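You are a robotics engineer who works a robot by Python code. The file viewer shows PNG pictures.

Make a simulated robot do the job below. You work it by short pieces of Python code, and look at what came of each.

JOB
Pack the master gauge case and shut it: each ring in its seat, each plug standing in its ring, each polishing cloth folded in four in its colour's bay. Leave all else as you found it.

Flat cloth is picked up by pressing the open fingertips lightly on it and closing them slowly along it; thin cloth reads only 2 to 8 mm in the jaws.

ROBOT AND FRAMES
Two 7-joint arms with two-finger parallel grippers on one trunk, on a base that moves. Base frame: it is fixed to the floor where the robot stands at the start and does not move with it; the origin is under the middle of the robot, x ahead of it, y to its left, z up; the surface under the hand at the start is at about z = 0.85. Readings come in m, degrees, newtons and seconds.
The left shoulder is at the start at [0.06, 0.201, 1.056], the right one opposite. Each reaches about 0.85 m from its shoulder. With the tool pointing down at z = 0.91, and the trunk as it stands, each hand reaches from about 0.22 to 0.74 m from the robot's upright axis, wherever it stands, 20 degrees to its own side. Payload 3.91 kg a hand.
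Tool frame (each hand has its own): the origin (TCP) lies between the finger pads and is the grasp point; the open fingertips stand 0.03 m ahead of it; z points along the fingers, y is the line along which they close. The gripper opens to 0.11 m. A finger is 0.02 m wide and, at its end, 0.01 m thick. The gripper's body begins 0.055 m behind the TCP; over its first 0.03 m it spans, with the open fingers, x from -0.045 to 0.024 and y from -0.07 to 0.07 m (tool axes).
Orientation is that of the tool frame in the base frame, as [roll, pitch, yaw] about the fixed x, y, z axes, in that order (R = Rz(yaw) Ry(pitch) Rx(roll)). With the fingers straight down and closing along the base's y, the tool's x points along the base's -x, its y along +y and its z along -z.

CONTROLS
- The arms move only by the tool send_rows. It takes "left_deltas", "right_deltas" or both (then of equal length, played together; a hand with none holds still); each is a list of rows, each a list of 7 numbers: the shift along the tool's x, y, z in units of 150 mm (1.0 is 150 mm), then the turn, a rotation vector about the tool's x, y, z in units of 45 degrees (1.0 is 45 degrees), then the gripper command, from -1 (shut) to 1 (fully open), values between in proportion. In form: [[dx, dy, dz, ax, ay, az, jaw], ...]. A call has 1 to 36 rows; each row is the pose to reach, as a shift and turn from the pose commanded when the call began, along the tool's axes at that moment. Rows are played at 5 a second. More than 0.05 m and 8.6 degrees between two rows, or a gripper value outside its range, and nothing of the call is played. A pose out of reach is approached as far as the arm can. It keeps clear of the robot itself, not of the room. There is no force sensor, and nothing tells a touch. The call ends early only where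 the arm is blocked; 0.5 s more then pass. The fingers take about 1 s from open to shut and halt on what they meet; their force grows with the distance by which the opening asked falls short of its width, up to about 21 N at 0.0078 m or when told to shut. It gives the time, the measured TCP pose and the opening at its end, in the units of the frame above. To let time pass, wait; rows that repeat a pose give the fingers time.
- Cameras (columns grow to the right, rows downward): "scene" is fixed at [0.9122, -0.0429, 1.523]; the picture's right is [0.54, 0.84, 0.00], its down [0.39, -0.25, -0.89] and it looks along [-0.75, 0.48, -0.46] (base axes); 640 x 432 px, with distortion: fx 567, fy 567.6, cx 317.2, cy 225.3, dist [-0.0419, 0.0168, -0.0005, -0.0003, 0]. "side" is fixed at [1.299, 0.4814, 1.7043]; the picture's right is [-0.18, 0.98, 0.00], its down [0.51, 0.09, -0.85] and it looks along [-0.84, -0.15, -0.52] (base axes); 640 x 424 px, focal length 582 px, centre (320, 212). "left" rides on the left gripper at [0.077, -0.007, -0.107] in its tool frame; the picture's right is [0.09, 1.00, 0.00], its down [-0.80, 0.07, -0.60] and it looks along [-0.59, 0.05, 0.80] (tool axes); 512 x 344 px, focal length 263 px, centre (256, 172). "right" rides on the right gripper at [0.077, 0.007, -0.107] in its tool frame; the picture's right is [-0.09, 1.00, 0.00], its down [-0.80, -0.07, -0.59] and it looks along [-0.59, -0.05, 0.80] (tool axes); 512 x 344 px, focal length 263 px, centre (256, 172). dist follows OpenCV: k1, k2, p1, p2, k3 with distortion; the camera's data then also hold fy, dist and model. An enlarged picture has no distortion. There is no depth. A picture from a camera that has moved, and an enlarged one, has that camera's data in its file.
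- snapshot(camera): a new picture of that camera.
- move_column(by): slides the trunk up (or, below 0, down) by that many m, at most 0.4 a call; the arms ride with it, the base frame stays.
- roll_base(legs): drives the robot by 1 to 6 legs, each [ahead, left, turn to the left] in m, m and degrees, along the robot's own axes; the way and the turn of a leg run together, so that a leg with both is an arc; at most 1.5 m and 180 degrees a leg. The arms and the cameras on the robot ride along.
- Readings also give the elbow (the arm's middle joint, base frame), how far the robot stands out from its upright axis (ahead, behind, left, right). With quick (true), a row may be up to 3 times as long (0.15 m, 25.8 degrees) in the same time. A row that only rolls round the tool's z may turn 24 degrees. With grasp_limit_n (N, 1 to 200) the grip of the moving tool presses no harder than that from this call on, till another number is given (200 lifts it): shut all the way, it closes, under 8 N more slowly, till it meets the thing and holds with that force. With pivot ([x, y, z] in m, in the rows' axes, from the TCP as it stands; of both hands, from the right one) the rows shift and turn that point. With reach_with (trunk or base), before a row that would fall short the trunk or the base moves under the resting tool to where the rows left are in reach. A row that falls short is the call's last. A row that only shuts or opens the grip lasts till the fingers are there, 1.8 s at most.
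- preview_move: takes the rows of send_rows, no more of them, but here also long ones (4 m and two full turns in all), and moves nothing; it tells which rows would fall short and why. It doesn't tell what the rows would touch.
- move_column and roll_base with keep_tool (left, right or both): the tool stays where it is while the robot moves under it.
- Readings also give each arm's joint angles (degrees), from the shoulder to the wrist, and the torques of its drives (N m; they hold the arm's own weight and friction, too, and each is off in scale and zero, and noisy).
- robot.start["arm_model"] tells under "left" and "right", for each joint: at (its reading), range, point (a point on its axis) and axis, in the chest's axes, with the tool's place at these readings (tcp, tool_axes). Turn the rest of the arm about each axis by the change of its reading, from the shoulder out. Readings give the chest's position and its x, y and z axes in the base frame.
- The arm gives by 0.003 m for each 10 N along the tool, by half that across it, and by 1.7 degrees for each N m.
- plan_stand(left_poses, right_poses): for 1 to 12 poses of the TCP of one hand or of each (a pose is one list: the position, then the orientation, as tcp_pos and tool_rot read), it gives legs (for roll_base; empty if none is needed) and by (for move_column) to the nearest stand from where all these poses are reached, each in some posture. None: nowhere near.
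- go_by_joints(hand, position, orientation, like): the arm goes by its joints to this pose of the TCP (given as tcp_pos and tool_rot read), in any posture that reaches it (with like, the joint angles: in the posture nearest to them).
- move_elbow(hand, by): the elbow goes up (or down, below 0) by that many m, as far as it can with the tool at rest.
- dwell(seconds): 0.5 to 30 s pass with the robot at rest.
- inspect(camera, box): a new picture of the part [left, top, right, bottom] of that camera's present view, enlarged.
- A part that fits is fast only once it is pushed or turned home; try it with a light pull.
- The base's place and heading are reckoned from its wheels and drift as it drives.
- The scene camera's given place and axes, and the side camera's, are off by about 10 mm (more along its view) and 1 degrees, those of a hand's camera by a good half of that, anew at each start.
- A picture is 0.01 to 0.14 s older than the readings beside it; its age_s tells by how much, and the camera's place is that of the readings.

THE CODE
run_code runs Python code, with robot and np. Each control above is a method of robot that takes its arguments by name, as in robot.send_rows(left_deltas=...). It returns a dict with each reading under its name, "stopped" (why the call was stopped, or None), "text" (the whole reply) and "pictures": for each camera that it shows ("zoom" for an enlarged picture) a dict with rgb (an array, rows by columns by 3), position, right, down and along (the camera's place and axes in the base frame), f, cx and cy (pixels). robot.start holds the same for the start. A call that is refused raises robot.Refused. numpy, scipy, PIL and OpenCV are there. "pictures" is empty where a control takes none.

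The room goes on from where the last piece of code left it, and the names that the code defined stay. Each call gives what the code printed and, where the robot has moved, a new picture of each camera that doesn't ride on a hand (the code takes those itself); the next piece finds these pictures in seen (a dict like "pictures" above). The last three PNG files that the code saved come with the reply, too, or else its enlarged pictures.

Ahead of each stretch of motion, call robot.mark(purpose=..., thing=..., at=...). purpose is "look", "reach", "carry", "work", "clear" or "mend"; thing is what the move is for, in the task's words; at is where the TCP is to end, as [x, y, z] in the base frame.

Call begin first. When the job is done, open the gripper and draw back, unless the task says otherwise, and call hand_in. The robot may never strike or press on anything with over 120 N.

Request:
begin()

```text
The code runs in /workdir/runs/start0.
clock: 0.0
left_tcp_pos: [0.2608, 0.362, 1.2334]
left_tool_rot: [-179.9, -0.1, -180.0]
left_finger_gap: 0.11
left_joint angles: [31.1, -18.0, 16.2, 89.9, -14.7, 101.6, -19.1]
left_joint torques: [-0.6, -2.16, 2.06, -4.73, -0.07, -0.01, -0.01]
left_elbow: [-0.0291, 0.2585, 1.3752]
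right_tcp_pos: [0.4418, 0.059, 1.188]
right_tool_rot: [-179.9, -0.1, 180.0]
right_finger_gap: 0.1099
right_joint angles: [-55.1, 40.7, -24.0, 57.4, -1.0, 96.3, 34.9]
right_joint torques: [-4.05, -10.55, 0.46, -5.72, 0.03, -0.17, -0.02]
right_elbow: [0.1869, -0.1177, 1.359]
trunk travel left (down, up): [-0.5, 0.09]
robot x, y, heading: [0.0013, -0.0025, -0.2]
stands out: [0.494, 0.287, 0.432, 0.297]
chest position: [0.0007, 0.0011, 1.0553]
chest axes: [[1.0, 0.0, -0.0011], [0.0, 1.0, -0.001], [0.0011, 0.001, 1.0]]
at 0 s; pictures: scene, side
```

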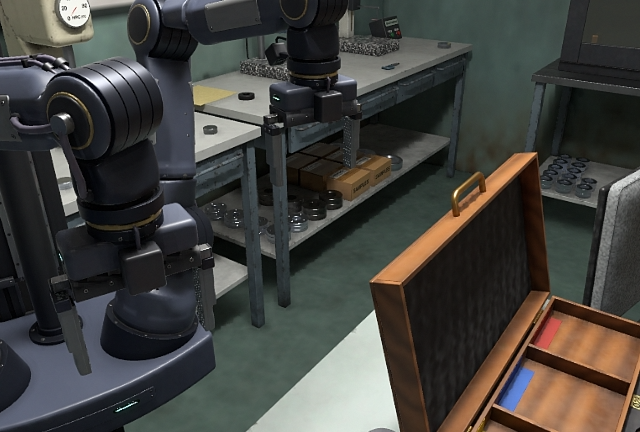

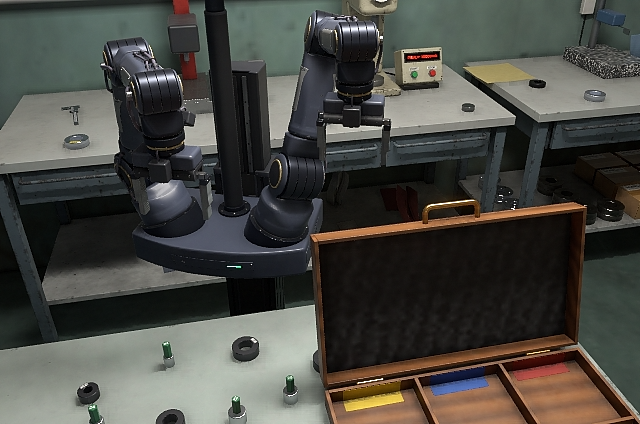

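```python
import json
from PIL import Image
print(robot.start.keys())
print(robot.start['arm_model'])
def save(p,name,scale=1):
    im=Image.fromarray(p['rgb'])
    if scale!=1: im=im.resize((int(im.width*scale),int(im.height*scale)),Image.LANCZOS)
    im.save(name)
P={}
for c in ['left','right']:
    r=robot.snapshot(camera=c)
    P[c]=r['pictures'][c]
    print({k:v for k,v in P[c].items() if k!='rgb'})
    save(P[c],c+'.png',2)
print(r['text'])
```

```text
dict_keys(['stopped', 'text', 'clock', 'left_tcp_pos', 'left_tool_rot', 'left_finger_gap', 'left_joint angles', 'left_joint torques', 'left_elbow', 'right_tcp_pos', 'right_tool_rot', 'right_finger_gap', 'right_joint angles', 'right_joint torques', 'right_elbow', 'trunk travel left (down, up)', 'robot x, y, heading', 'stands out', 'chest position', 'chest axes', 'pictures', 'arm_model'])
{'left': {'at': [31.12, -17.98, 16.23, 89.9, -14.66, 101.56, -19.1], 'range': [[-129.0, 129.0], [-84.0, 118.0], [-147.0, 147.0], [2.0, 152.0], [-164.0, 164.0], [-115.0, 115.0], [-172.0, 172.0]], 'point': [[0.059, 0.1454, -0.1508], [0.0589, 0.2004, 0.0005], [0.032, 0.2182, 0.0966], [-0.0308, 0.2597, 0.3209], [0.0616, 0.2917, 0.3411], [0.258, 0.3596, 0.3838], [0.258, 0.3597, 0.3138]], 'axis': [[-0.001, 0.342, 0.9397], [-0.5166, 0.8044, -0.2933], [0.2653, -0.1754, -0.9481], [-0.2684, 0.931, -0.2473], [-0.9256, -0.3204, -0.2016], [-0.3272, 0.945, 0.0006], [-0.001, -0.001, 1.0]], 'slides': [False, False, False, False, False, False, False], 'tcp': [0.2582, 0.3598, 0.1788], 'tool_axes': [[-1.0, 0.0, -0.001], [0.0, 1.0, 0.001], [0.001, 0.001, -1.0]]}, 'right': {'at': [-55.12, 40.69, -23.97, 57.36, -0.98, 96.25, 34.9], 'range': [[-129.0, 129.0], [-84.0, 118.0], [-147.0, 147.0], [2.0, 152.0], [-164.0, 164.0], [-115.0, 115.0], [-172.0, 172.0]],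 'point': [[0.059, -0.1471, -0.151], [0.0589, -0.2024, 0.0001], [0.0966, -0.1779, 0.091], [0.1846, -0.1208, 0.303], [0.2659, -0.064, 0.3141], [0.4389, 0.0566, 0.3375], [0.439, 0.0567, 0.2675]], 'axis': [[0.001, 0.3438, -0.9391], [-0.8206, 0.537, 0.1957], [0.3719, 0.2416, 0.8963], [-0.5736, 0.819, 0.0172], [0.8152, 0.5686, 0.1103], [-0.5721, 0.8202, 0.0002], [0.001, 0.001, -1.0]], 'slides': [False, False, False, False, False, False, False], 'tcp': [0.4391, 0.0569, 0.1325], 'tool_axes': [[-1.0, 0.0, -0.001], [0.0, 1.0, 0.001], [0.001, 0.001, -1.0]]}}
{'position': array([0.1833, 0.3561, 1.3396]), 'right': array([-0.0878,  0.9961, -0.    ]), 'down': array([0.8027, 0.0708, 0.5923]), 'along': array([ 0.5899,  0.052 , -0.8058]), 'f': 262.8, 'cx': 256.0, 'cy': 172.0, 'age_s': 0.075}
{'position': array([0.3651, 0.0663, 1.2939]), 'right': array([ 0.0877,  0.9961, -0.0022]), 'down': array([ 0.8021, -0.0693,  0.5932]), 'along': array([ 0.5908, -0.0538, -0.805 ]), 'f': 262.8, 'cx': 256.0, 'cy': 172.0, 'age_s': 0.091}
taken
at 0 s; pictures: left.png, right.png
```

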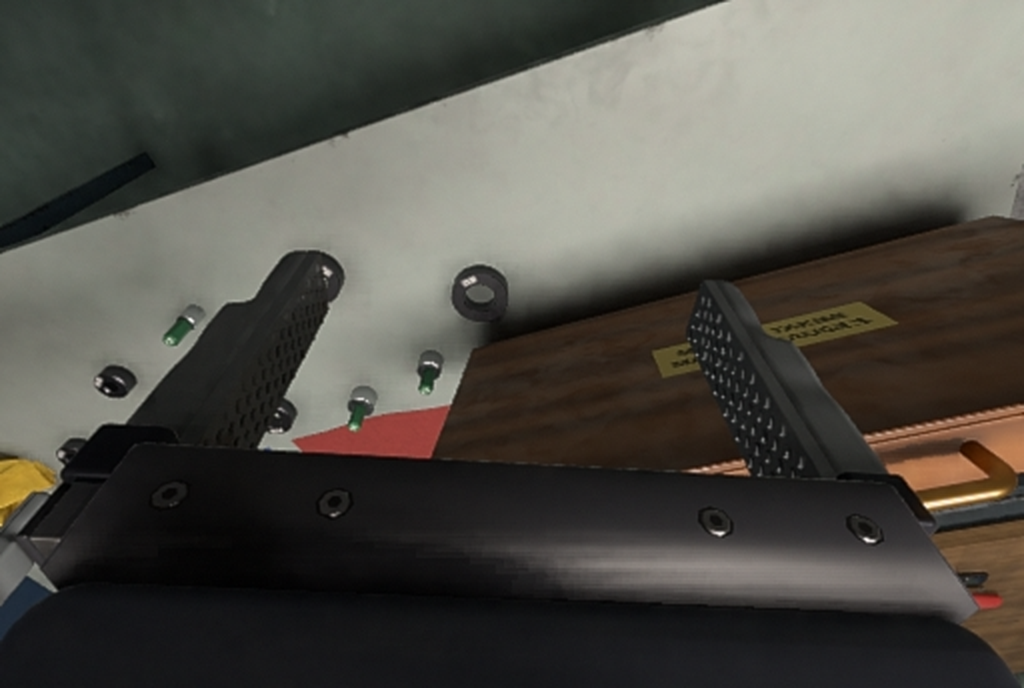

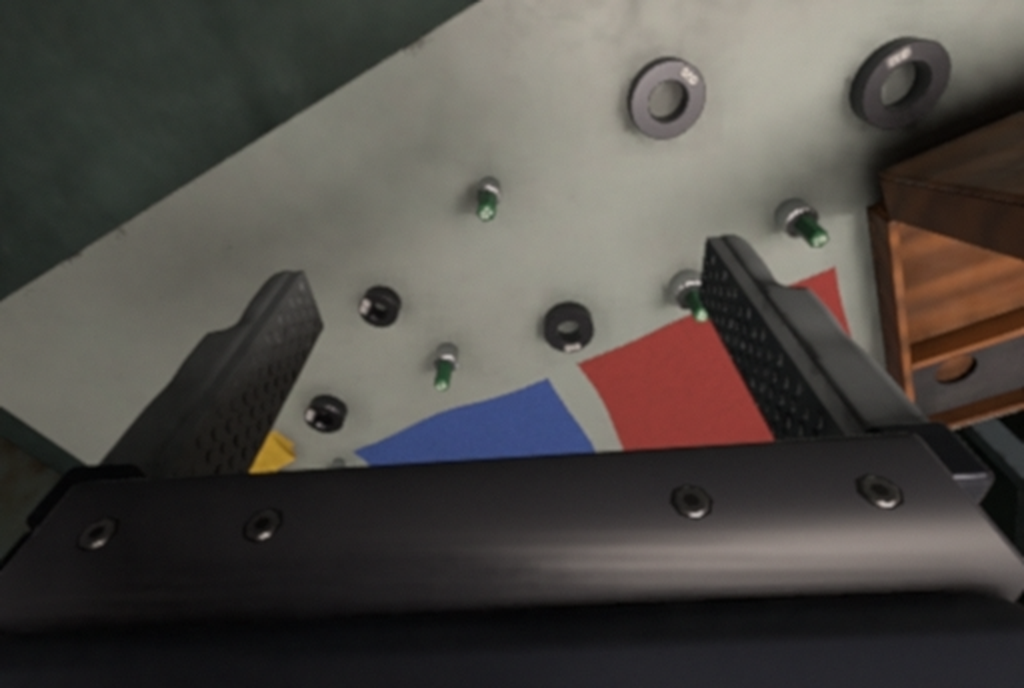

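```python
S0=robot.start['pictures']
for c in S0: print(c,{k:v for k,v in S0[c].items() if k!='rgb'})
save(S0['scene'],'scene.png',2); save(S0['side'],'side.png',2)
r=robot.inspect(camera='side',box=[300,300,640,424])
print({k:v for k,v in r['pictures']['zoom'].items() if k!='rgb'}, r['pictures']['zoom']['rgb'].shape)
save(r['pictures']['zoom'],'z.png')
```

```text
scene {'position': array([ 0.9122, -0.0429,  1.523 ]), 'right': array([0.5407, 0.8412, 0.    ]), 'down': array([ 0.3896, -0.2505, -0.8863]), 'along': array([-0.7455,  0.4792, -0.4632]), 'f': 567.0, 'cx': 317.2, 'cy': 225.3, 'fy': 567.6, 'dist': array([-0.0419,  0.0168, -0.0005, -0.0003,  0.    ]), 'model': 'radial', 'age_s': 0.07}
right {'position': array([0.3651, 0.0663, 1.2939]), 'right': array([ 0.0877,  0.9961, -0.0022]), 'down': array([ 0.8021, -0.0693,  0.5932]), 'along': array([ 0.5908, -0.0538, -0.805 ]), 'f': 262.8, 'cx': 256.0, 'cy': 172.0, 'age_s': 0.091}
left {'position': array([0.1833, 0.3561, 1.3396]), 'right': array([-0.0878,  0.9961, -0.    ]), 'down': array([0.8027, 0.0708, 0.5923]), 'along': array([ 0.5899,  0.052 , -0.8058]), 'f': 262.8, 'cx': 256.0, 'cy': 172.0, 'age_s': 0.075}
side {'position': array([1.299 , 0.4814, 1.7043]), 'right': array([-0.1768,  0.9842,  0.    ]), 'down': array([ 0.5119,  0.0919, -0.8541]), 'along': array([-0.8407, -0.151 , -0.5201]), 'f': 582.5, 'cx': 320.0, 'cy': 212.0, 'age_s': 0.062}
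{'position': array([1.299 , 0.4814, 1.7043]), 'right': array([-0.1768,  0.9842,  0.    ]), 'down': array([ 0.5119,  0.0919, -0.8541]), 'along': array([-0.8407, -0.151 , -0.5201]), 'f': 1096.4, 'cx': 37.6, 'cy': 24.9, 'age_s': 0.062} (424, 640, 3)
at 0 s; pictures: scene.png, side.png, z.png
```

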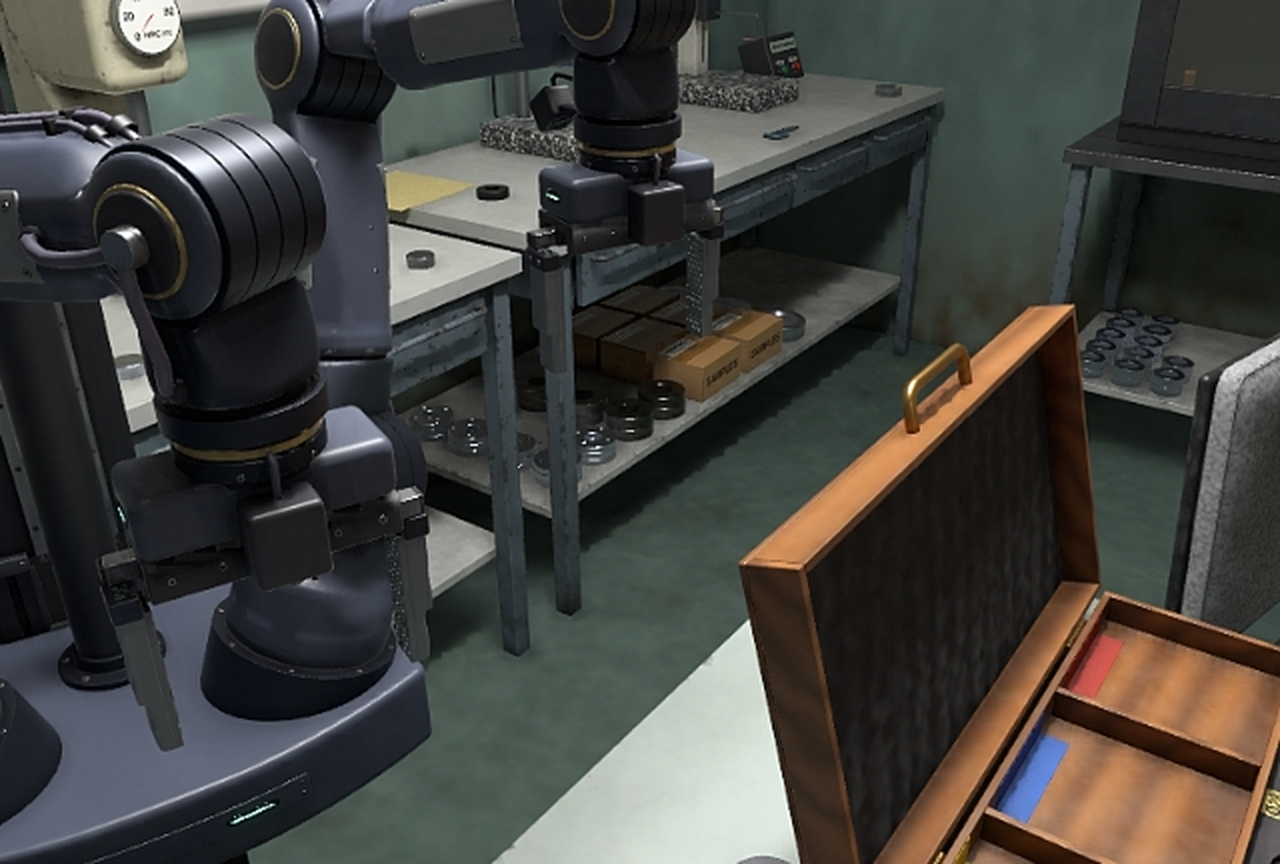

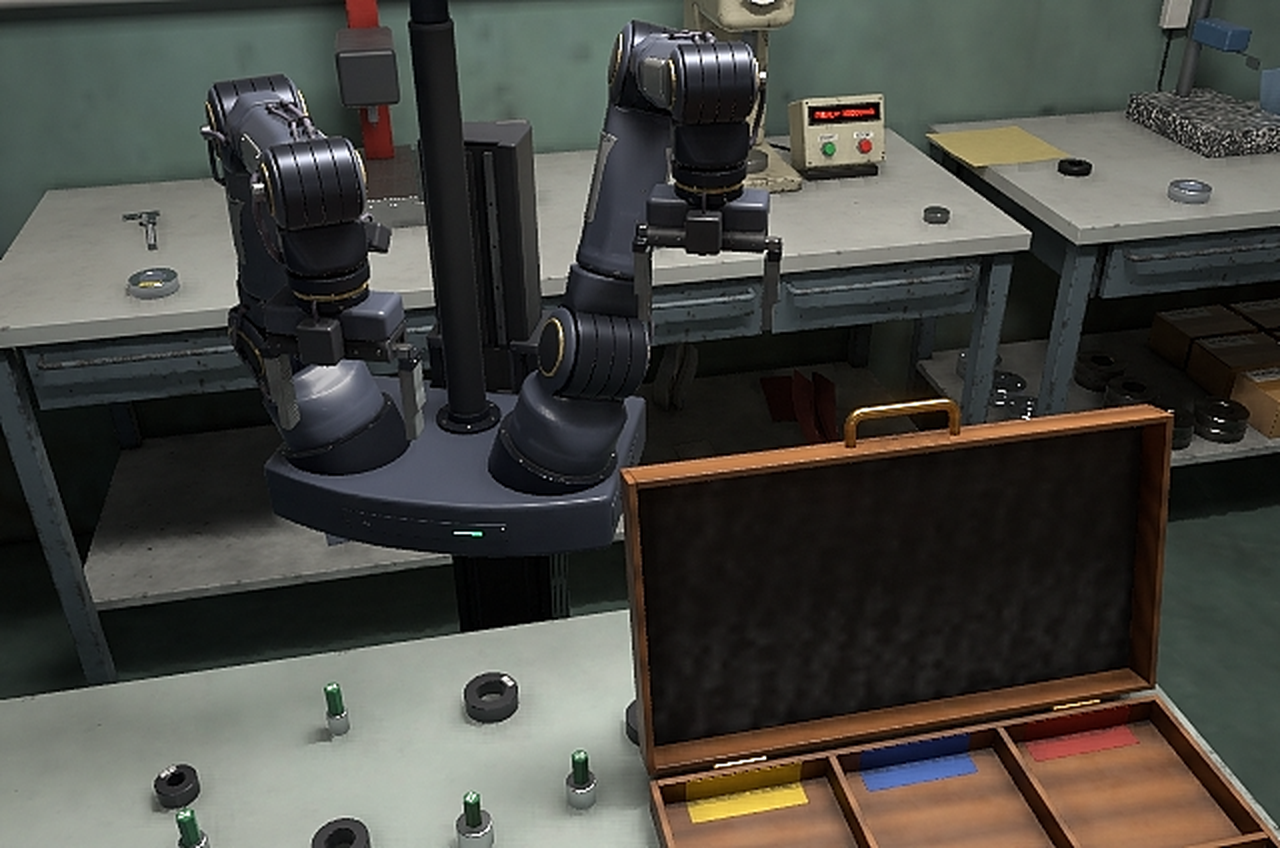

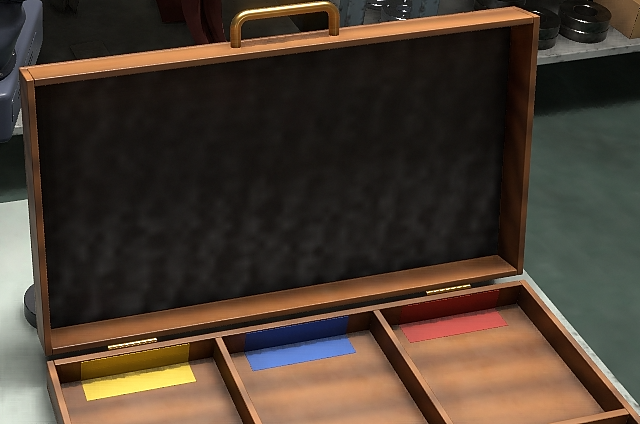

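```python
import cv2
from scipy.spatial.transform import Rotation as Rot
def proj(p,X):
    X=np.asarray(X,float); d=X-p['position']
    z=d@p['along']; x=(d@p['right'])/z; y=(d@p['down'])/z
    if 'dist' in p and p.get('dist') is not None:
        k1,k2,p1,p2,k3=p['dist']; r2=x*x+y*y; f=1+k1*r2+k2*r2*r2+k3*r2**3
        x,y=x*f+2*p1*x*y+p2*(r2+2*x*x), y*f+p1*(r2+2*y*y)+2*p2*x*y
    u=p['cx']+p['f']*x; v=p['cy']+p.get('fy',p['f'])*y
    u=np.where(z>0,u,-1e4); v=np.where(z>0,v,-1e4)
    return np.stack([u,v],-1)
def ray(p,u,v):
    x=(u-p['cx'])/p['f']; y=(v-p['cy'])/p.get('fy',p['f'])
    if 'dist' in p and p.get('dist') is not None:
        q=cv2.undistortPoints(np.array([[[x,y]]],float),np.eye(3),np.array(p['dist'],float)); x,y=q[0,0]
    d=p['along']+x*p['right']+y*p['down']; return d/np.linalg.norm(d)
def bp(p,u,v,z):
    d=ray(p,u,v); t=(z-p['position'][2])/d[2]; return p['position']+t*d
def tri(obs):
    A=np.zeros((3,3)); b=np.zeros(3)
    for p,u,v in obs:
        d=ray(p,u,v); M=np.eye(3)-np.outer(d,d); A+=M; b+=M@p['position']
    X=np.linalg.solve(A,b)
    return X,[np.round(proj(p,X)-[u,v],1) for p,u,v in obs]
def ortho(p,z,xr,yr,res=0.001,grid=0.1):
    # picture: up=+x, left=+y
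    xs=np.arange(xr[1],xr[0],-res); ys=np.arange(yr[1],yr[0],-res)
    X=np.stack(list(np.meshgrid(xs,ys,indexing='ij'))+[np.full((len(xs),len(ys)),z)],-1)
    uv=proj(p,X).astype(np.float32)
    im=cv2.remap(p['rgb'],uv[...,0]-0.5,uv[...,1]-0.5,cv2.INTER_CUBIC)
    im=np.ascontiguousarray(im)
    if grid:
        for x in np.arange(np.ceil(xr[0]/grid-1e-9)*grid,xr[1],grid):
            r=int(round((xr[1]-x)/res)); ov=im.copy(); cv2.line(ov,(0,r),(im.shape[1],r),(0,255,255),1); im=cv2.addWeighted(ov,.35,im,.65,0); cv2.putText(im,'%.2f'%x,(2,r-2),0,0.4,(255,255,0),1)
        for y in np.arange(np.ceil(yr[0]/grid-1e-9)*grid,yr[1],grid):
            c=int(round((yr[1]-y)/res)); ov=im.copy(); cv2.line(ov,(c,0),(c,im.shape[0]),(0,255,255),1); im=cv2.addWeighted(ov,.35,im,.65,0); cv2.putText(im,'%.2f'%y,(c+2,12),0,0.4,(255,255,0),1)
    return im
for c in ['side','right','left']:
    Image.fromarray(ortho(S0[c],0.85,(0.1,1.2),(-0.7,1.1),0.0016)).save('o_'+c+'.png')
```

```text
at 0 s; pictures: o_side.png, o_right.png, o_left.png
```

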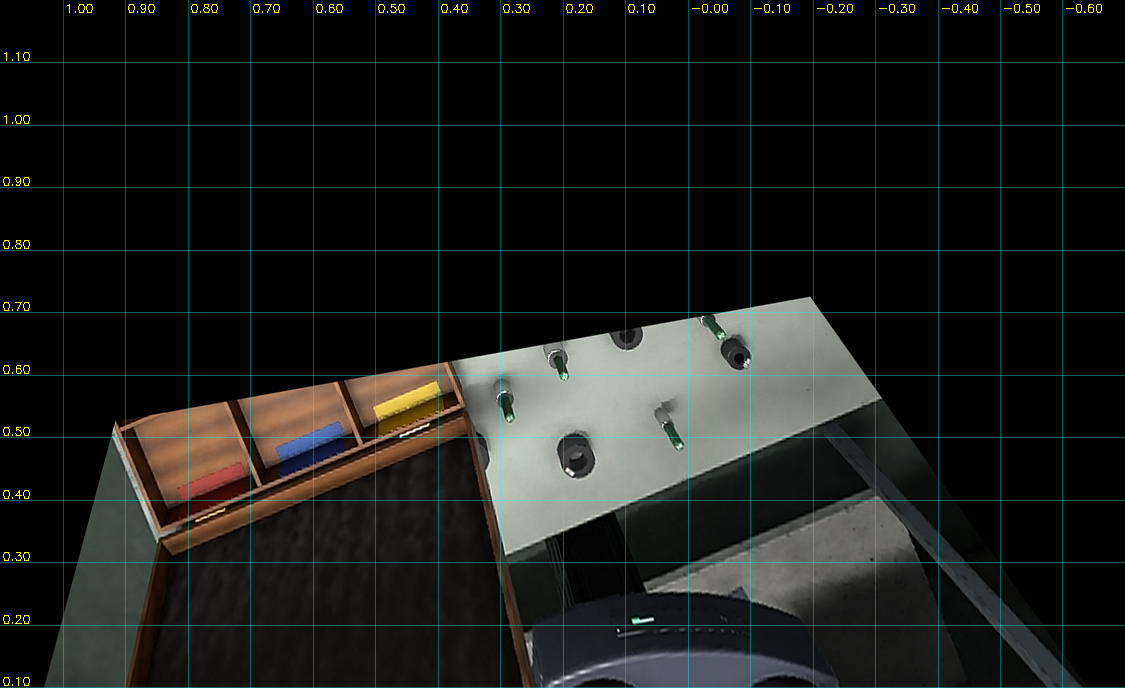

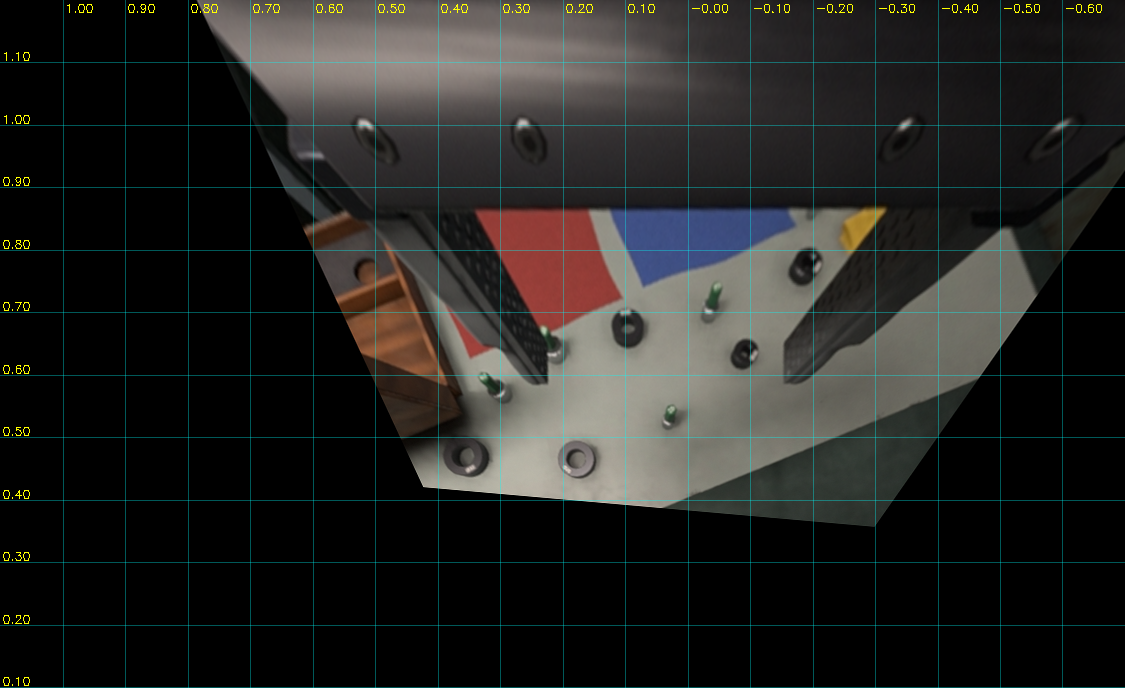

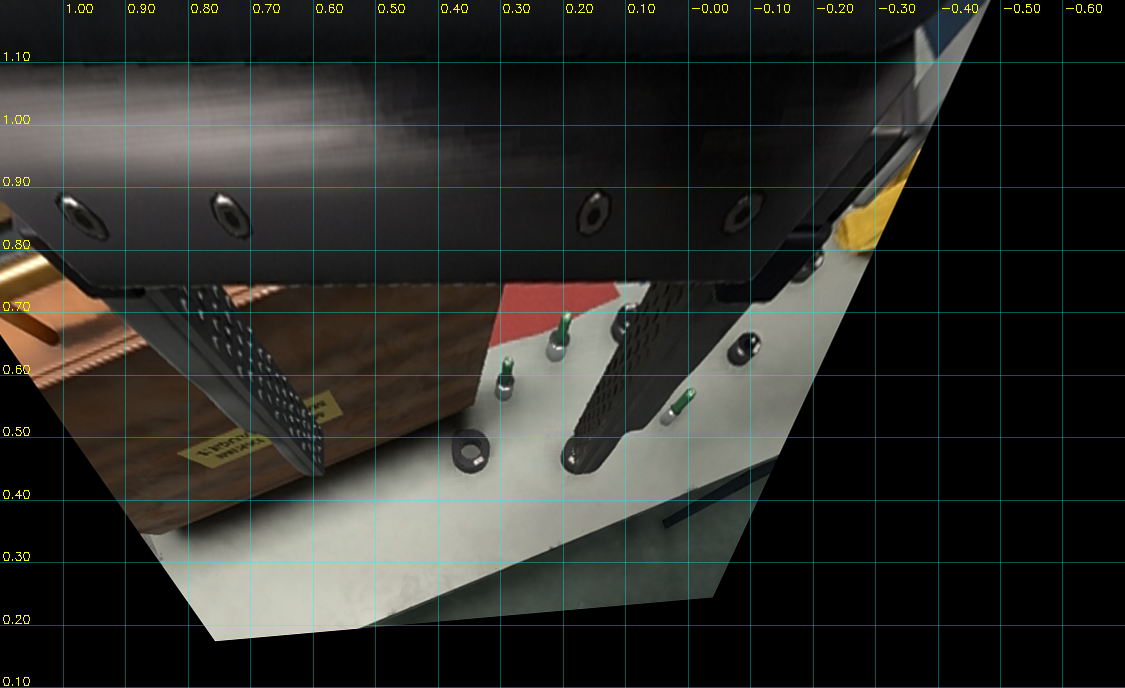

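```python
def zoom(c,box,name=None,rot=False,scale=1):
    r=robot.inspect(camera=c,box=[int(b) for b in box]); p=r['pictures']['zoom']
    if name:
        im=Image.fromarray(p['rgb'])
        if rot: im=im.rotate(180)
        if scale!=1: im=im.resize((int(im.width*scale),int(im.height*scale)),Image.LANCZOS)
        im.save(name)
    return p
zoom('left',[320,130,460,210],'a.png',True,2)
zoom('left',[400,190,512,344],'b.png',True,2)
zoom('right',[400,90,512,260],'c.png',True,2)
```

```text
at 0 s; pictures: a.png, b.png, c.png
```

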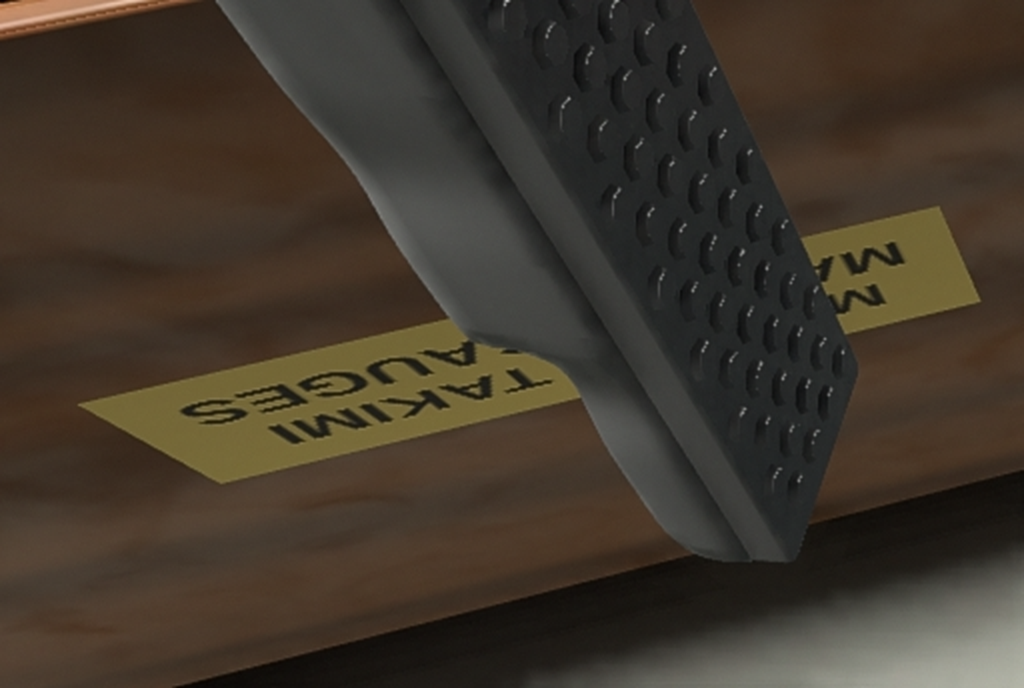

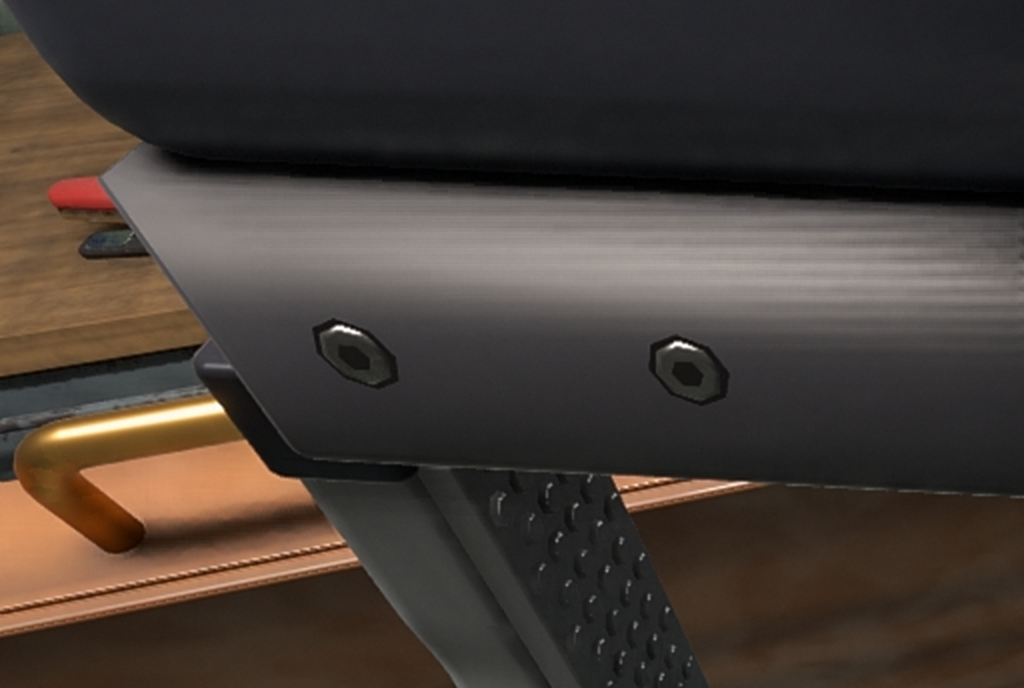

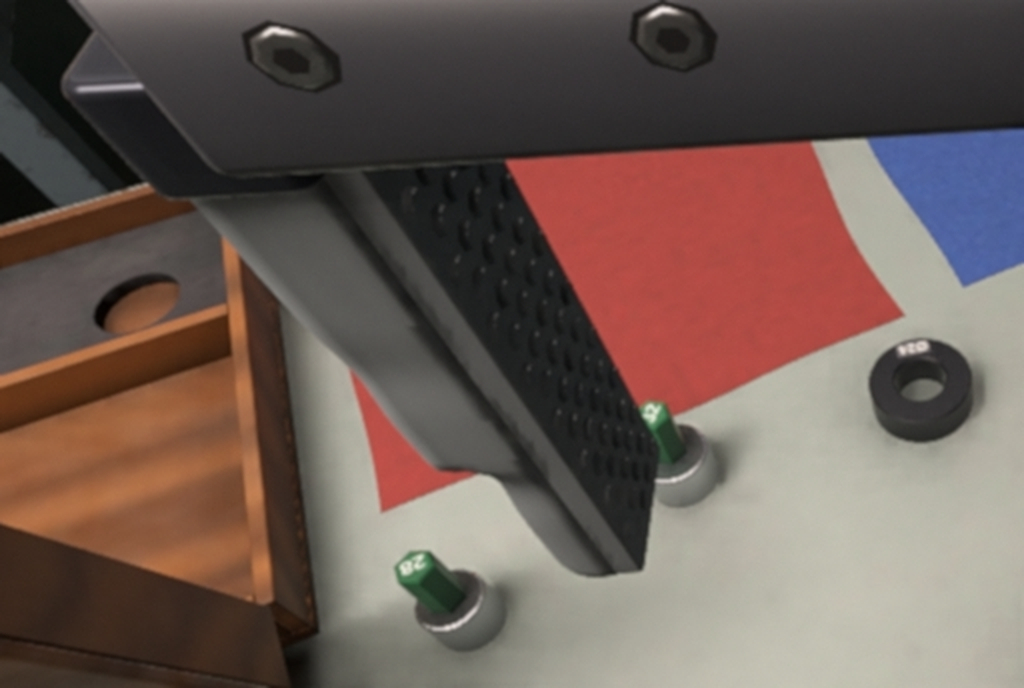

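```python
from scipy.spatial.transform import Slerp
D0=np.diag([-1.,1,-1])
def Rz(a): return Rot.from_euler('z',a,degrees=True).as_matrix()
def Ry(a): return Rot.from_euler('y',a,degrees=True).as_matrix()
def Rx(a): return Rot.from_euler('x',a,degrees=True).as_matrix()
def RD(yaw,pitch=0,roll=0): return Rz(yaw)@Ry(-pitch)@Rx(roll)@D0
def rpy2R(r): return Rot.from_euler('xyz',r,degrees=True).as_matrix()
def R2rpy(R): return Rot.from_matrix(R).as_euler('xyz',degrees=True)
def jaw(w): return float(np.clip(w/0.055-1,-1,1))
CMD={}; LAST=[robot.start]
def sync(r,hands=('left','right')):
    for h in hands:
        g=CMD[h][2] if h in CMD else 0.11
        CMD[h]=(np.array(r[h+'_tcp_pos'],float),rpy2R(r[h+'_tool_rot']),g)
    LAST[0]=r
sync(robot.start)
def ang(Ra,Rb): return np.degrees(Rot.from_matrix(Ra.T@Rb).magnitude())
def dense(start,wps,blend=0.03):
    # polyline in pose space with rounded corners; returns dense list of (p,R,g,speed)
    pts=[start+(1.0,)]+[ (np.array(w[0],float),w[1],w[2],w[3] if len(w)>3 else 1.0) for w in wps]
    Pp=[];Q=[];G=[];V=[]
    for a,b in zip(pts[:-1],pts[1:]):
        L=max(np.linalg.norm(b[0]-a[0]),ang(a[1],b[1])/8.6*0.05,abs(b[2]-a[2])*0.6,1e-4)
        n=max(2,int(np.ceil(L/0.001))); t=np.arange(n)/n
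        s=Slerp([0,1],Rot.from_matrix([a[1],b[1]]))
        Pp.append(a[0]+t[:,None]*(b[0]-a[0])); Q.append(s(t).as_quat()); G.append(a[2]+t*(b[2]-a[2])); V.append(np.full(n,b[3]))
    b=pts[-1]; Pp.append(b[0][None]); Q.append(Rot.from_matrix(b[1]).as_quat()[None]); G.append([b[2]]); V.append([b[3]])
    Pp=np.vstack(Pp);Q=np.vstack(Q);G=np.concatenate(G);V=np.concatenate(V)
    for i in range(1,len(Q)):
        if Q[i]@Q[i-1]<0: Q[i]=-Q[i]
    k=int(blend/0.001)
    if k>0 and len(wps)>1:
        A=np.hstack([Pp,Q]); C=np.vstack([np.zeros(7),np.cumsum(A,0)]); N=len(A); i=np.arange(N); kk=np.minimum(k,np.minimum(i,N-1-i))
        A=(C[i+kk+1]-C[i-kk])/(2*kk+1)[:,None]; Pp=A[:,:3]; Q=A[:,3:]/np.linalg.norm(A[:,3:],axis=1)[:,None]
    return Pp,Q,G,V
def traj(start,wps,blend=0.03,v=0.046,n=None,acc=0.02):
    Pp,Q,G,V=dense(start,wps,blend)
    Rr=Rot.from_quat(Q)
    ds=np.maximum.reduce([np.linalg.norm(np.diff(Pp,axis=0),axis=1),np.degrees((Rr[:-1].inv()*Rr[1:]).magnitude())/8.6*0.05,np.abs(np.diff(G))*0.6,np.full(len(G)-1,1e-7)])
    vm=v*V.copy(); vm[0]=vm[-1]=0.002
    for i in range(1,len(vm)): vm[i]=min(vm[i],np.sqrt(vm[i-1]**2+2*acc*ds[i-1]))
    for i in range(len(vm)-2,-1,-1): vm[i]=min(vm[i],np.sqrt(vm[i+1]**2+2*acc*ds[i]))
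    T=np.concatenate([[0],np.cumsum(ds/((vm[1:]+vm[:-1])/2))])
    m=max(1,int(np.ceil(T[-1]-1e-6)))
    if n is not None: m=max(m,n)
    out=[]
    for t in np.arange(1,m+1)/m*T[-1]:
        f=np.interp(t,T,np.arange(len(T))); i=min(int(f),len(T)-2); a=f-i
        q=Q[i]*(1-a)+Q[i+1]*a
        out.append((Pp[i]*(1-a)+Pp[i+1]*a,Rot.from_quat(q).as_matrix(),G[i]*(1-a)+G[i+1]*a))
    return out
def rows_of(h,poses):
    p0,R0,_=CMD[h]
    return [[float(x) for x in list(R0.T@(p-p0)/0.15)+list(np.degrees(Rot.from_matrix(R0.T@R).as_rotvec())/45)+[jaw(g)]] for p,R,g in poses]
def show(r,hands=('left','right')):
    s='t=%.1f stopped=%s'%(r['clock'],r['stopped'])
    for h in hands:
        e=np.array(r[h+'_tcp_pos'])-CMD[h][0]
        s+='\n %s pos %s rot %s gap %.4f err_mm %s %.1fdeg q %s'%(h,r[h+'_tcp_pos'],r[h+'_tool_rot'],r[h+'_finger_gap'],np.round(e*1000,1),ang(rpy2R(r[h+'_tool_rot']),CMD[h][1]),r[h+'_joint angles'])
    print(s)
def play(T,quiet=False,**kw):
    N=max(len(t) for t in T.values())
    T={h:list(t)+[t[-1]]*(N-len(t)) for h,t in T.items()}
    nch=int(np.ceil(N/36)); sz=int(np.ceil(N/nch))
    for i in range(0,N,sz):
        r=robot.send_rows(**{h+'_deltas':rows_of(h,t[i:i+sz]) for h,t in T.items()},**kw)
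        for h,t in T.items(): CMD[h]=t[i:i+sz][-1]
        LAST[0]=r
        if r['stopped']:
            print('STOPPED',r['text']); sync(r,T.keys()); raise RuntimeError('stopped')
    if not quiet: show(r,T.keys())
    return r
def plan(left=None,right=None,**kw):
    W={h:w for h,w in (('left',left),('right',right)) if w}
    T={h:traj(CMD[h],w,**kw) for h,w in W.items()}
    N=max(len(t) for t in T.values())
    return {h:traj(CMD[h],w,n=N,**kw) for h,w in W.items()}
def prev(T):
    N=max(len(t) for t in T.values()); idx=np.unique(np.linspace(0,N-1,min(N,36)).round().astype(int))
    r=robot.preview_move(**{h+'_deltas':rows_of(h,[t[min(i,len(t)-1)] for i in idx]) for h,t in T.items()})
    print(N,'rows:',r['text']); return r
def snap(c): return robot.snapshot(camera=c)['pictures'][c]
def sv(p,name,scale=2,rot=True):
    im=Image.fromarray(p['rgb'])
    if rot: im=im.rotate(180)
    im.resize((int(im.width*scale),int(im.height*scale)),Image.LANCZOS).save(name)
T=plan(left=[([0.32,0.28,1.37],RD(22,35),0.11)],right=[([0.40,-0.16,1.33],RD(-18,35),0.11)])
prev(T)
```

```text
8 rows: every row is in reach
at 0 s; pictures: scene, side
```

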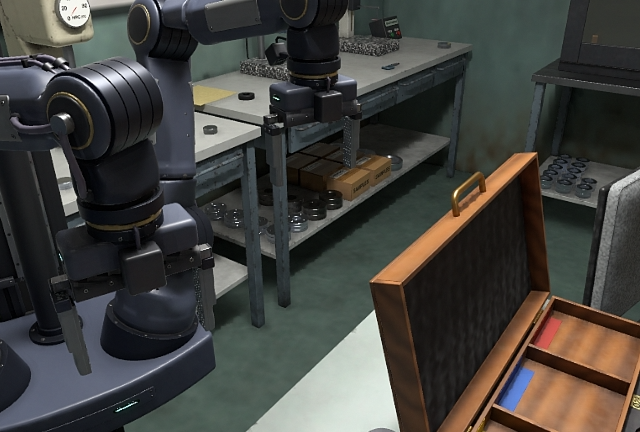

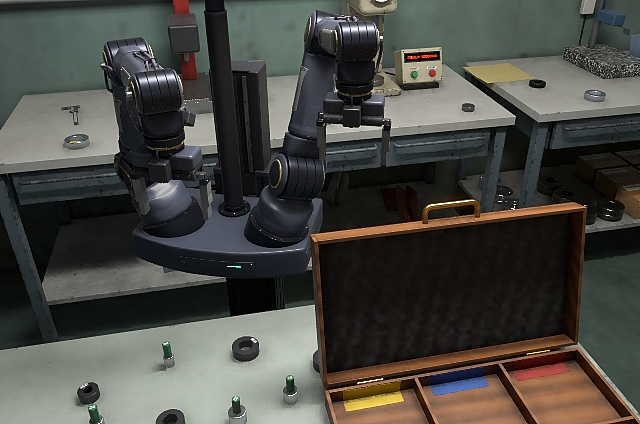

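```python
robot.mark(purpose='look',thing='the far side of the bench and the way round it',at=[0.40,-0.16,1.33])
play(T)
L1=snap('left');R1=snap('right'); sv(L1,'l.png');sv(R1,'r.png')
```

```text
t=2.1 stopped=None
 left pos [0.3185, 0.2768, 1.3686] rot [179.6, 35.3, -158.0] gap 0.1100 err_mm [-1.5 -3.2 -1.4] 0.5deg q [36.8, -25.2, 40.5, 77.8, -16.6, 88.7, 17.1]
 right pos [0.3999, -0.1593, 1.329] rot [179.9, 35.1, 162.0] gap 0.1099 err_mm [-0.1  0.7 -1. ] 0.1deg q [-74.7, 2.2, -31.1, 78.8, -43.5, 91.7, 51.0]
at 2 s; pictures: scene, side, l.png, r.png
```

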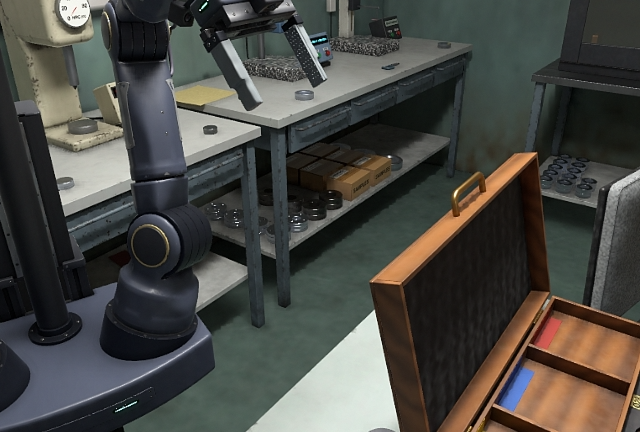

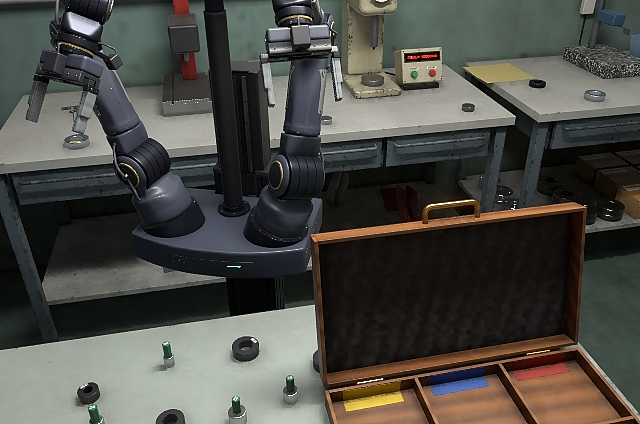

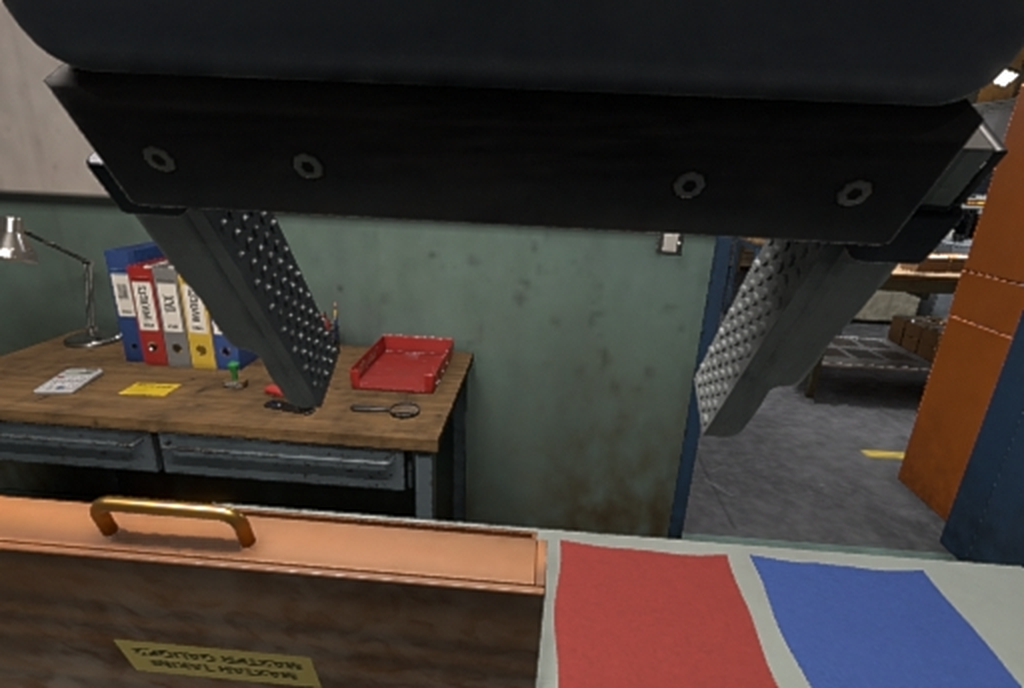

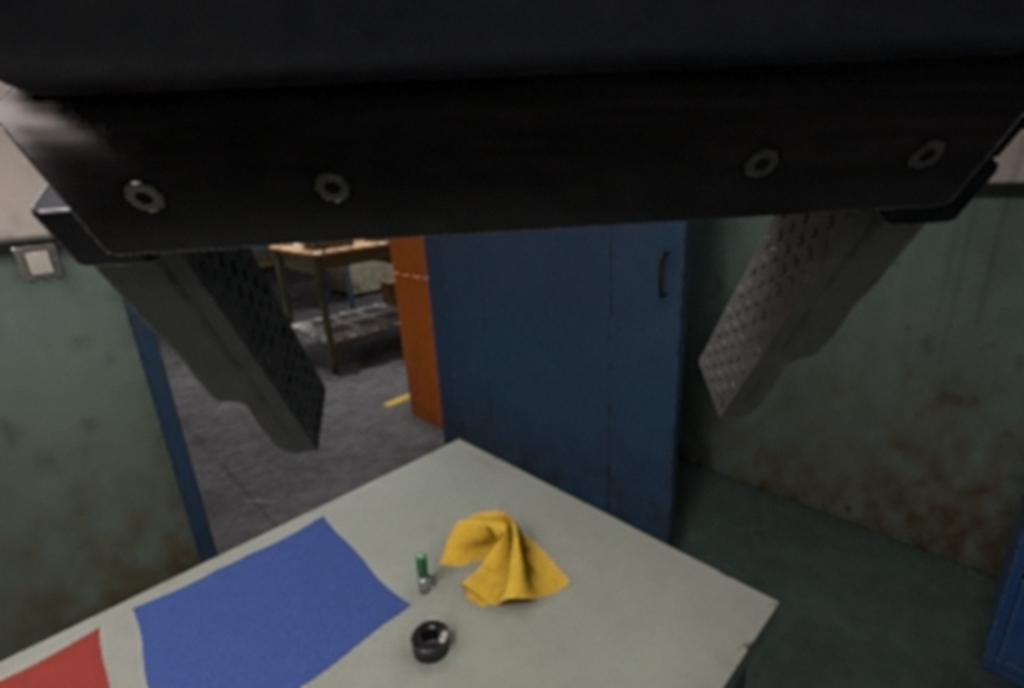

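```python
def up(p,u,v): return (512-u/2,344-v/2)   # from the 2x turned picture
for nm,(u,v) in dict(far_right=(460,438),near_right=(778,602),far1=(0,660)).items(): print(nm,bp(R1,*up(R1,u,v),0.85).round(3))
for nm,(u,v) in dict(far_a=(545,531),far_b=(1020,568)).items(): print(nm,bp(L1,*up(L1,u,v),0.85).round(3))
for nm,(u,v) in dict(wall1=(680,460),wall2=(1000,580),cab=(985,668),cab2=(1023,685),orange=(412,415)).items(): print(nm,bp(R1,*up(R1,u,v),0.0).round(3))
for nm,(u,v) in dict(doorhinge=(940,543),door2=(958,560),orange=(900,480),sill=(760,545)).items(): print(nm,bp(L1,*up(L1,u,v),0.0).round(3))
for nm,(u,v) in dict(desk1=(437,440),desk2=(472,353),desk0=(0,408)).items(): print(nm,[bp(L1,*up(L1,u,v),z).round(3) for z in (0.75,0.85)])
a=ortho(R1,0.0,(-1.5,3.5),(-3,3),0.006,0.5); b=ortho(L1,0.0,(-1.5,3.5),(-3,3),0.006,0.5)
Image.fromarray(a).save('a.png');Image.fromarray(b).save('b.png')
a=ortho(S0['scene'],0.0,(-2.5,2.5),(-3,3),0.006,0.5); b=ortho(S0['side'],0.0,(-2.5,2.5),(-3,3),0.006,0.5)
Image.fromarray(np.hstack([a[:,:600],b[:,200:]])).save('c.png')
```

```text
far_right [ 1.229 -0.353  0.85 ]
near_right [ 0.644 -0.585  0.85 ]
far1 [0.96  0.299 0.85 ]
far_a [0.886 0.473 0.85 ]
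far_b [ 1.175 -0.219  0.85 ]
wall1 [ 2.062 -1.631  0.   ]
wall2 [ 0.998 -2.069  0.   ]
cab [ 0.828 -1.667  0.   ]
cab2 [ 0.759 -1.699 -0.   ]
orange [ 3.179 -0.563  0.   ]
doorhinge [ 2.671 -0.638  0.   ]
door2 [ 2.578 -0.677  0.   ]
orange [ 3.181 -0.579  0.   ]
sill [2.274 0.044 0.   ]
desk1 [array([1.199, 0.895, 0.75 ]), array([1.049, 0.794, 0.85 ])]
desk2 [array([1.817, 1.154, 0.75 ]), array([1.573, 1.014, 0.85 ])]
desk0 [array([0.753, 1.976, 0.75 ]), array([0.67 , 1.711, 0.85 ])]
at 2 s; pictures: a.png, b.png, c.png
```

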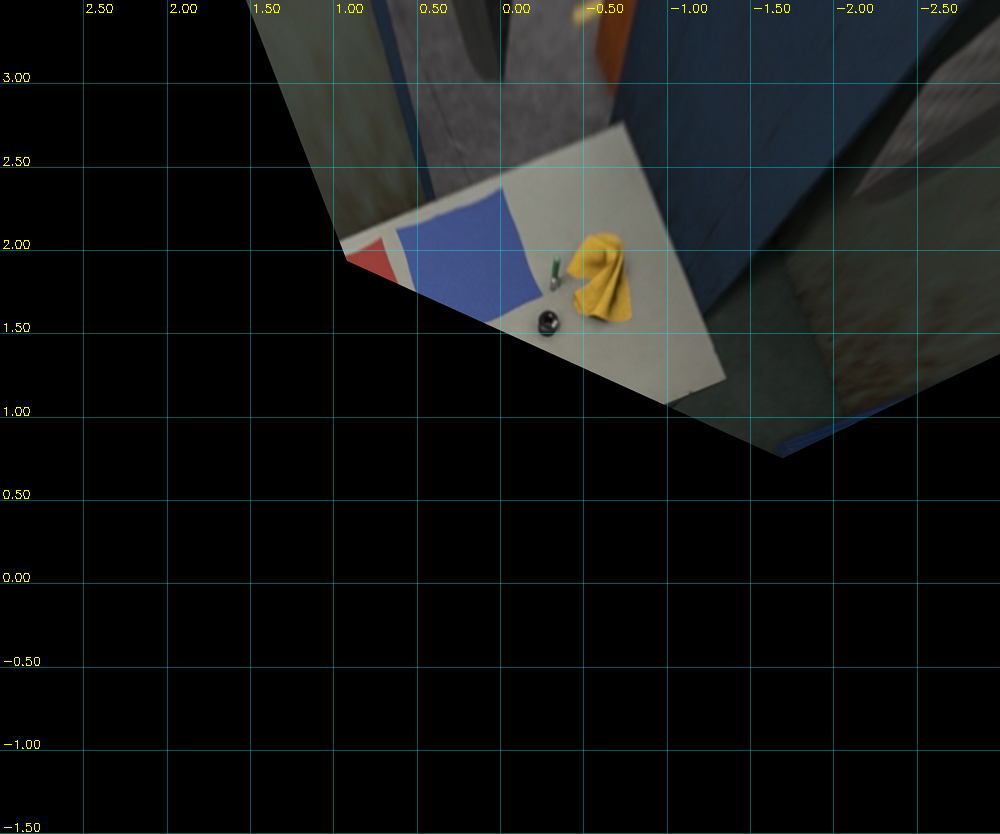

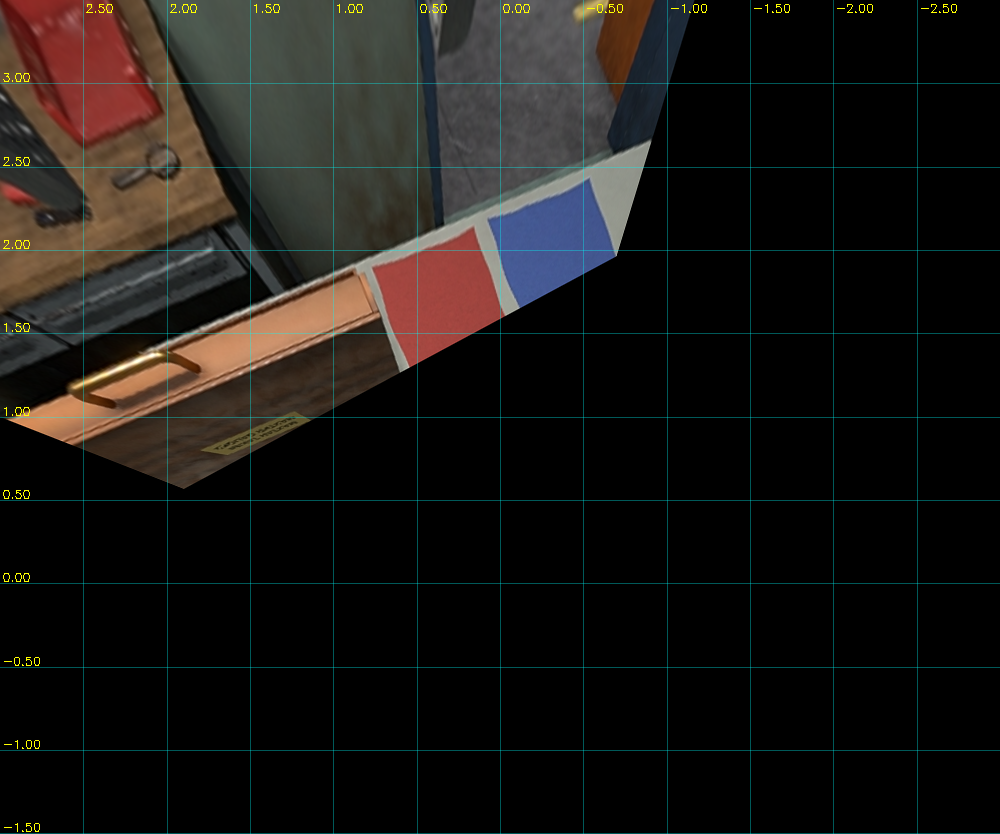

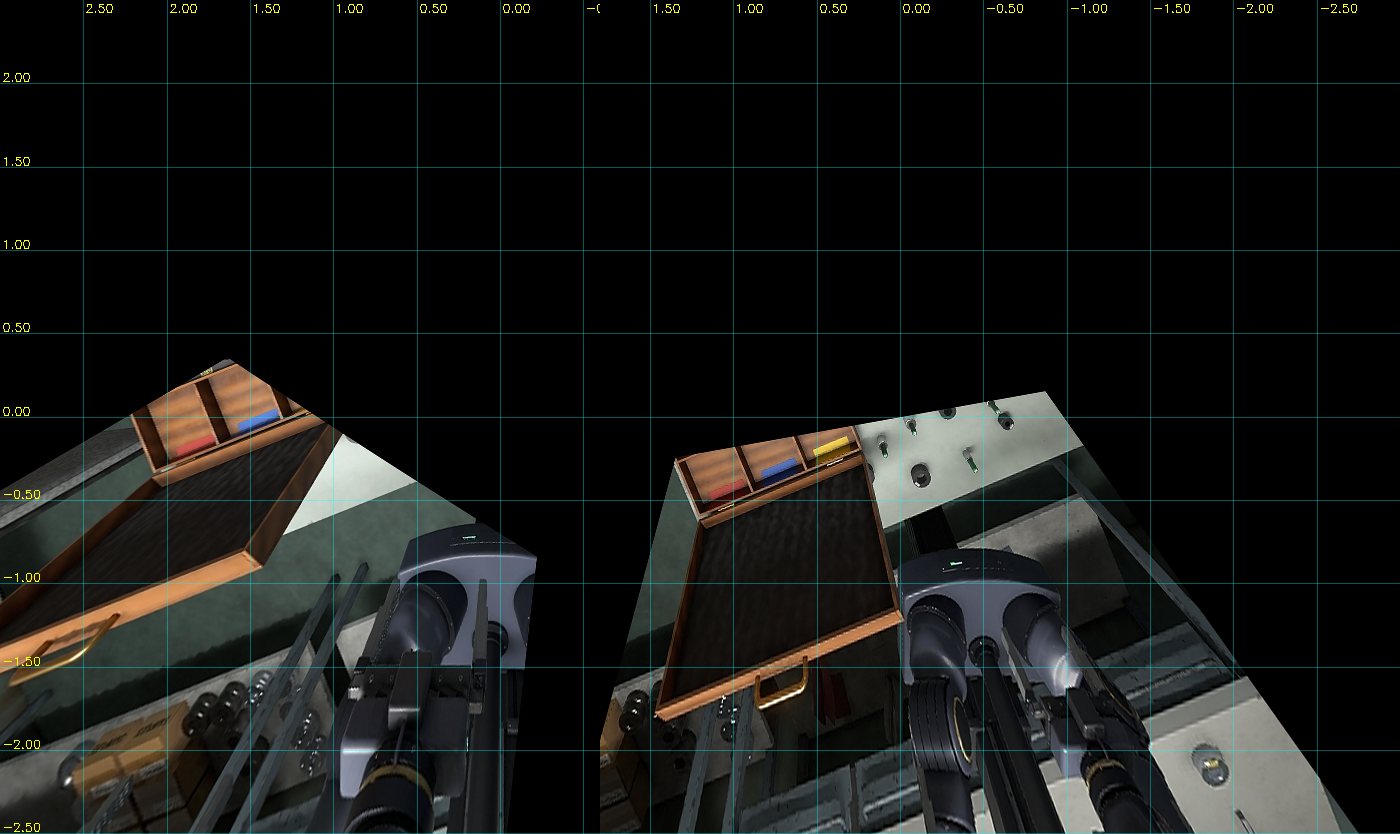

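```python
def zs(c,box,name,rot=False,scale=2):
    p=zoom(c,box); sv(p,name,scale,rot); return p
Za=zs('side',[290,215,380,275],'a.png')
Zb=zs('side',[285,345,375,405],'b.png')
Zc=zs('scene',[350,250,440,310],'c.png')
```

```text
at 2 s; pictures: a.png, b.png, c.png
```

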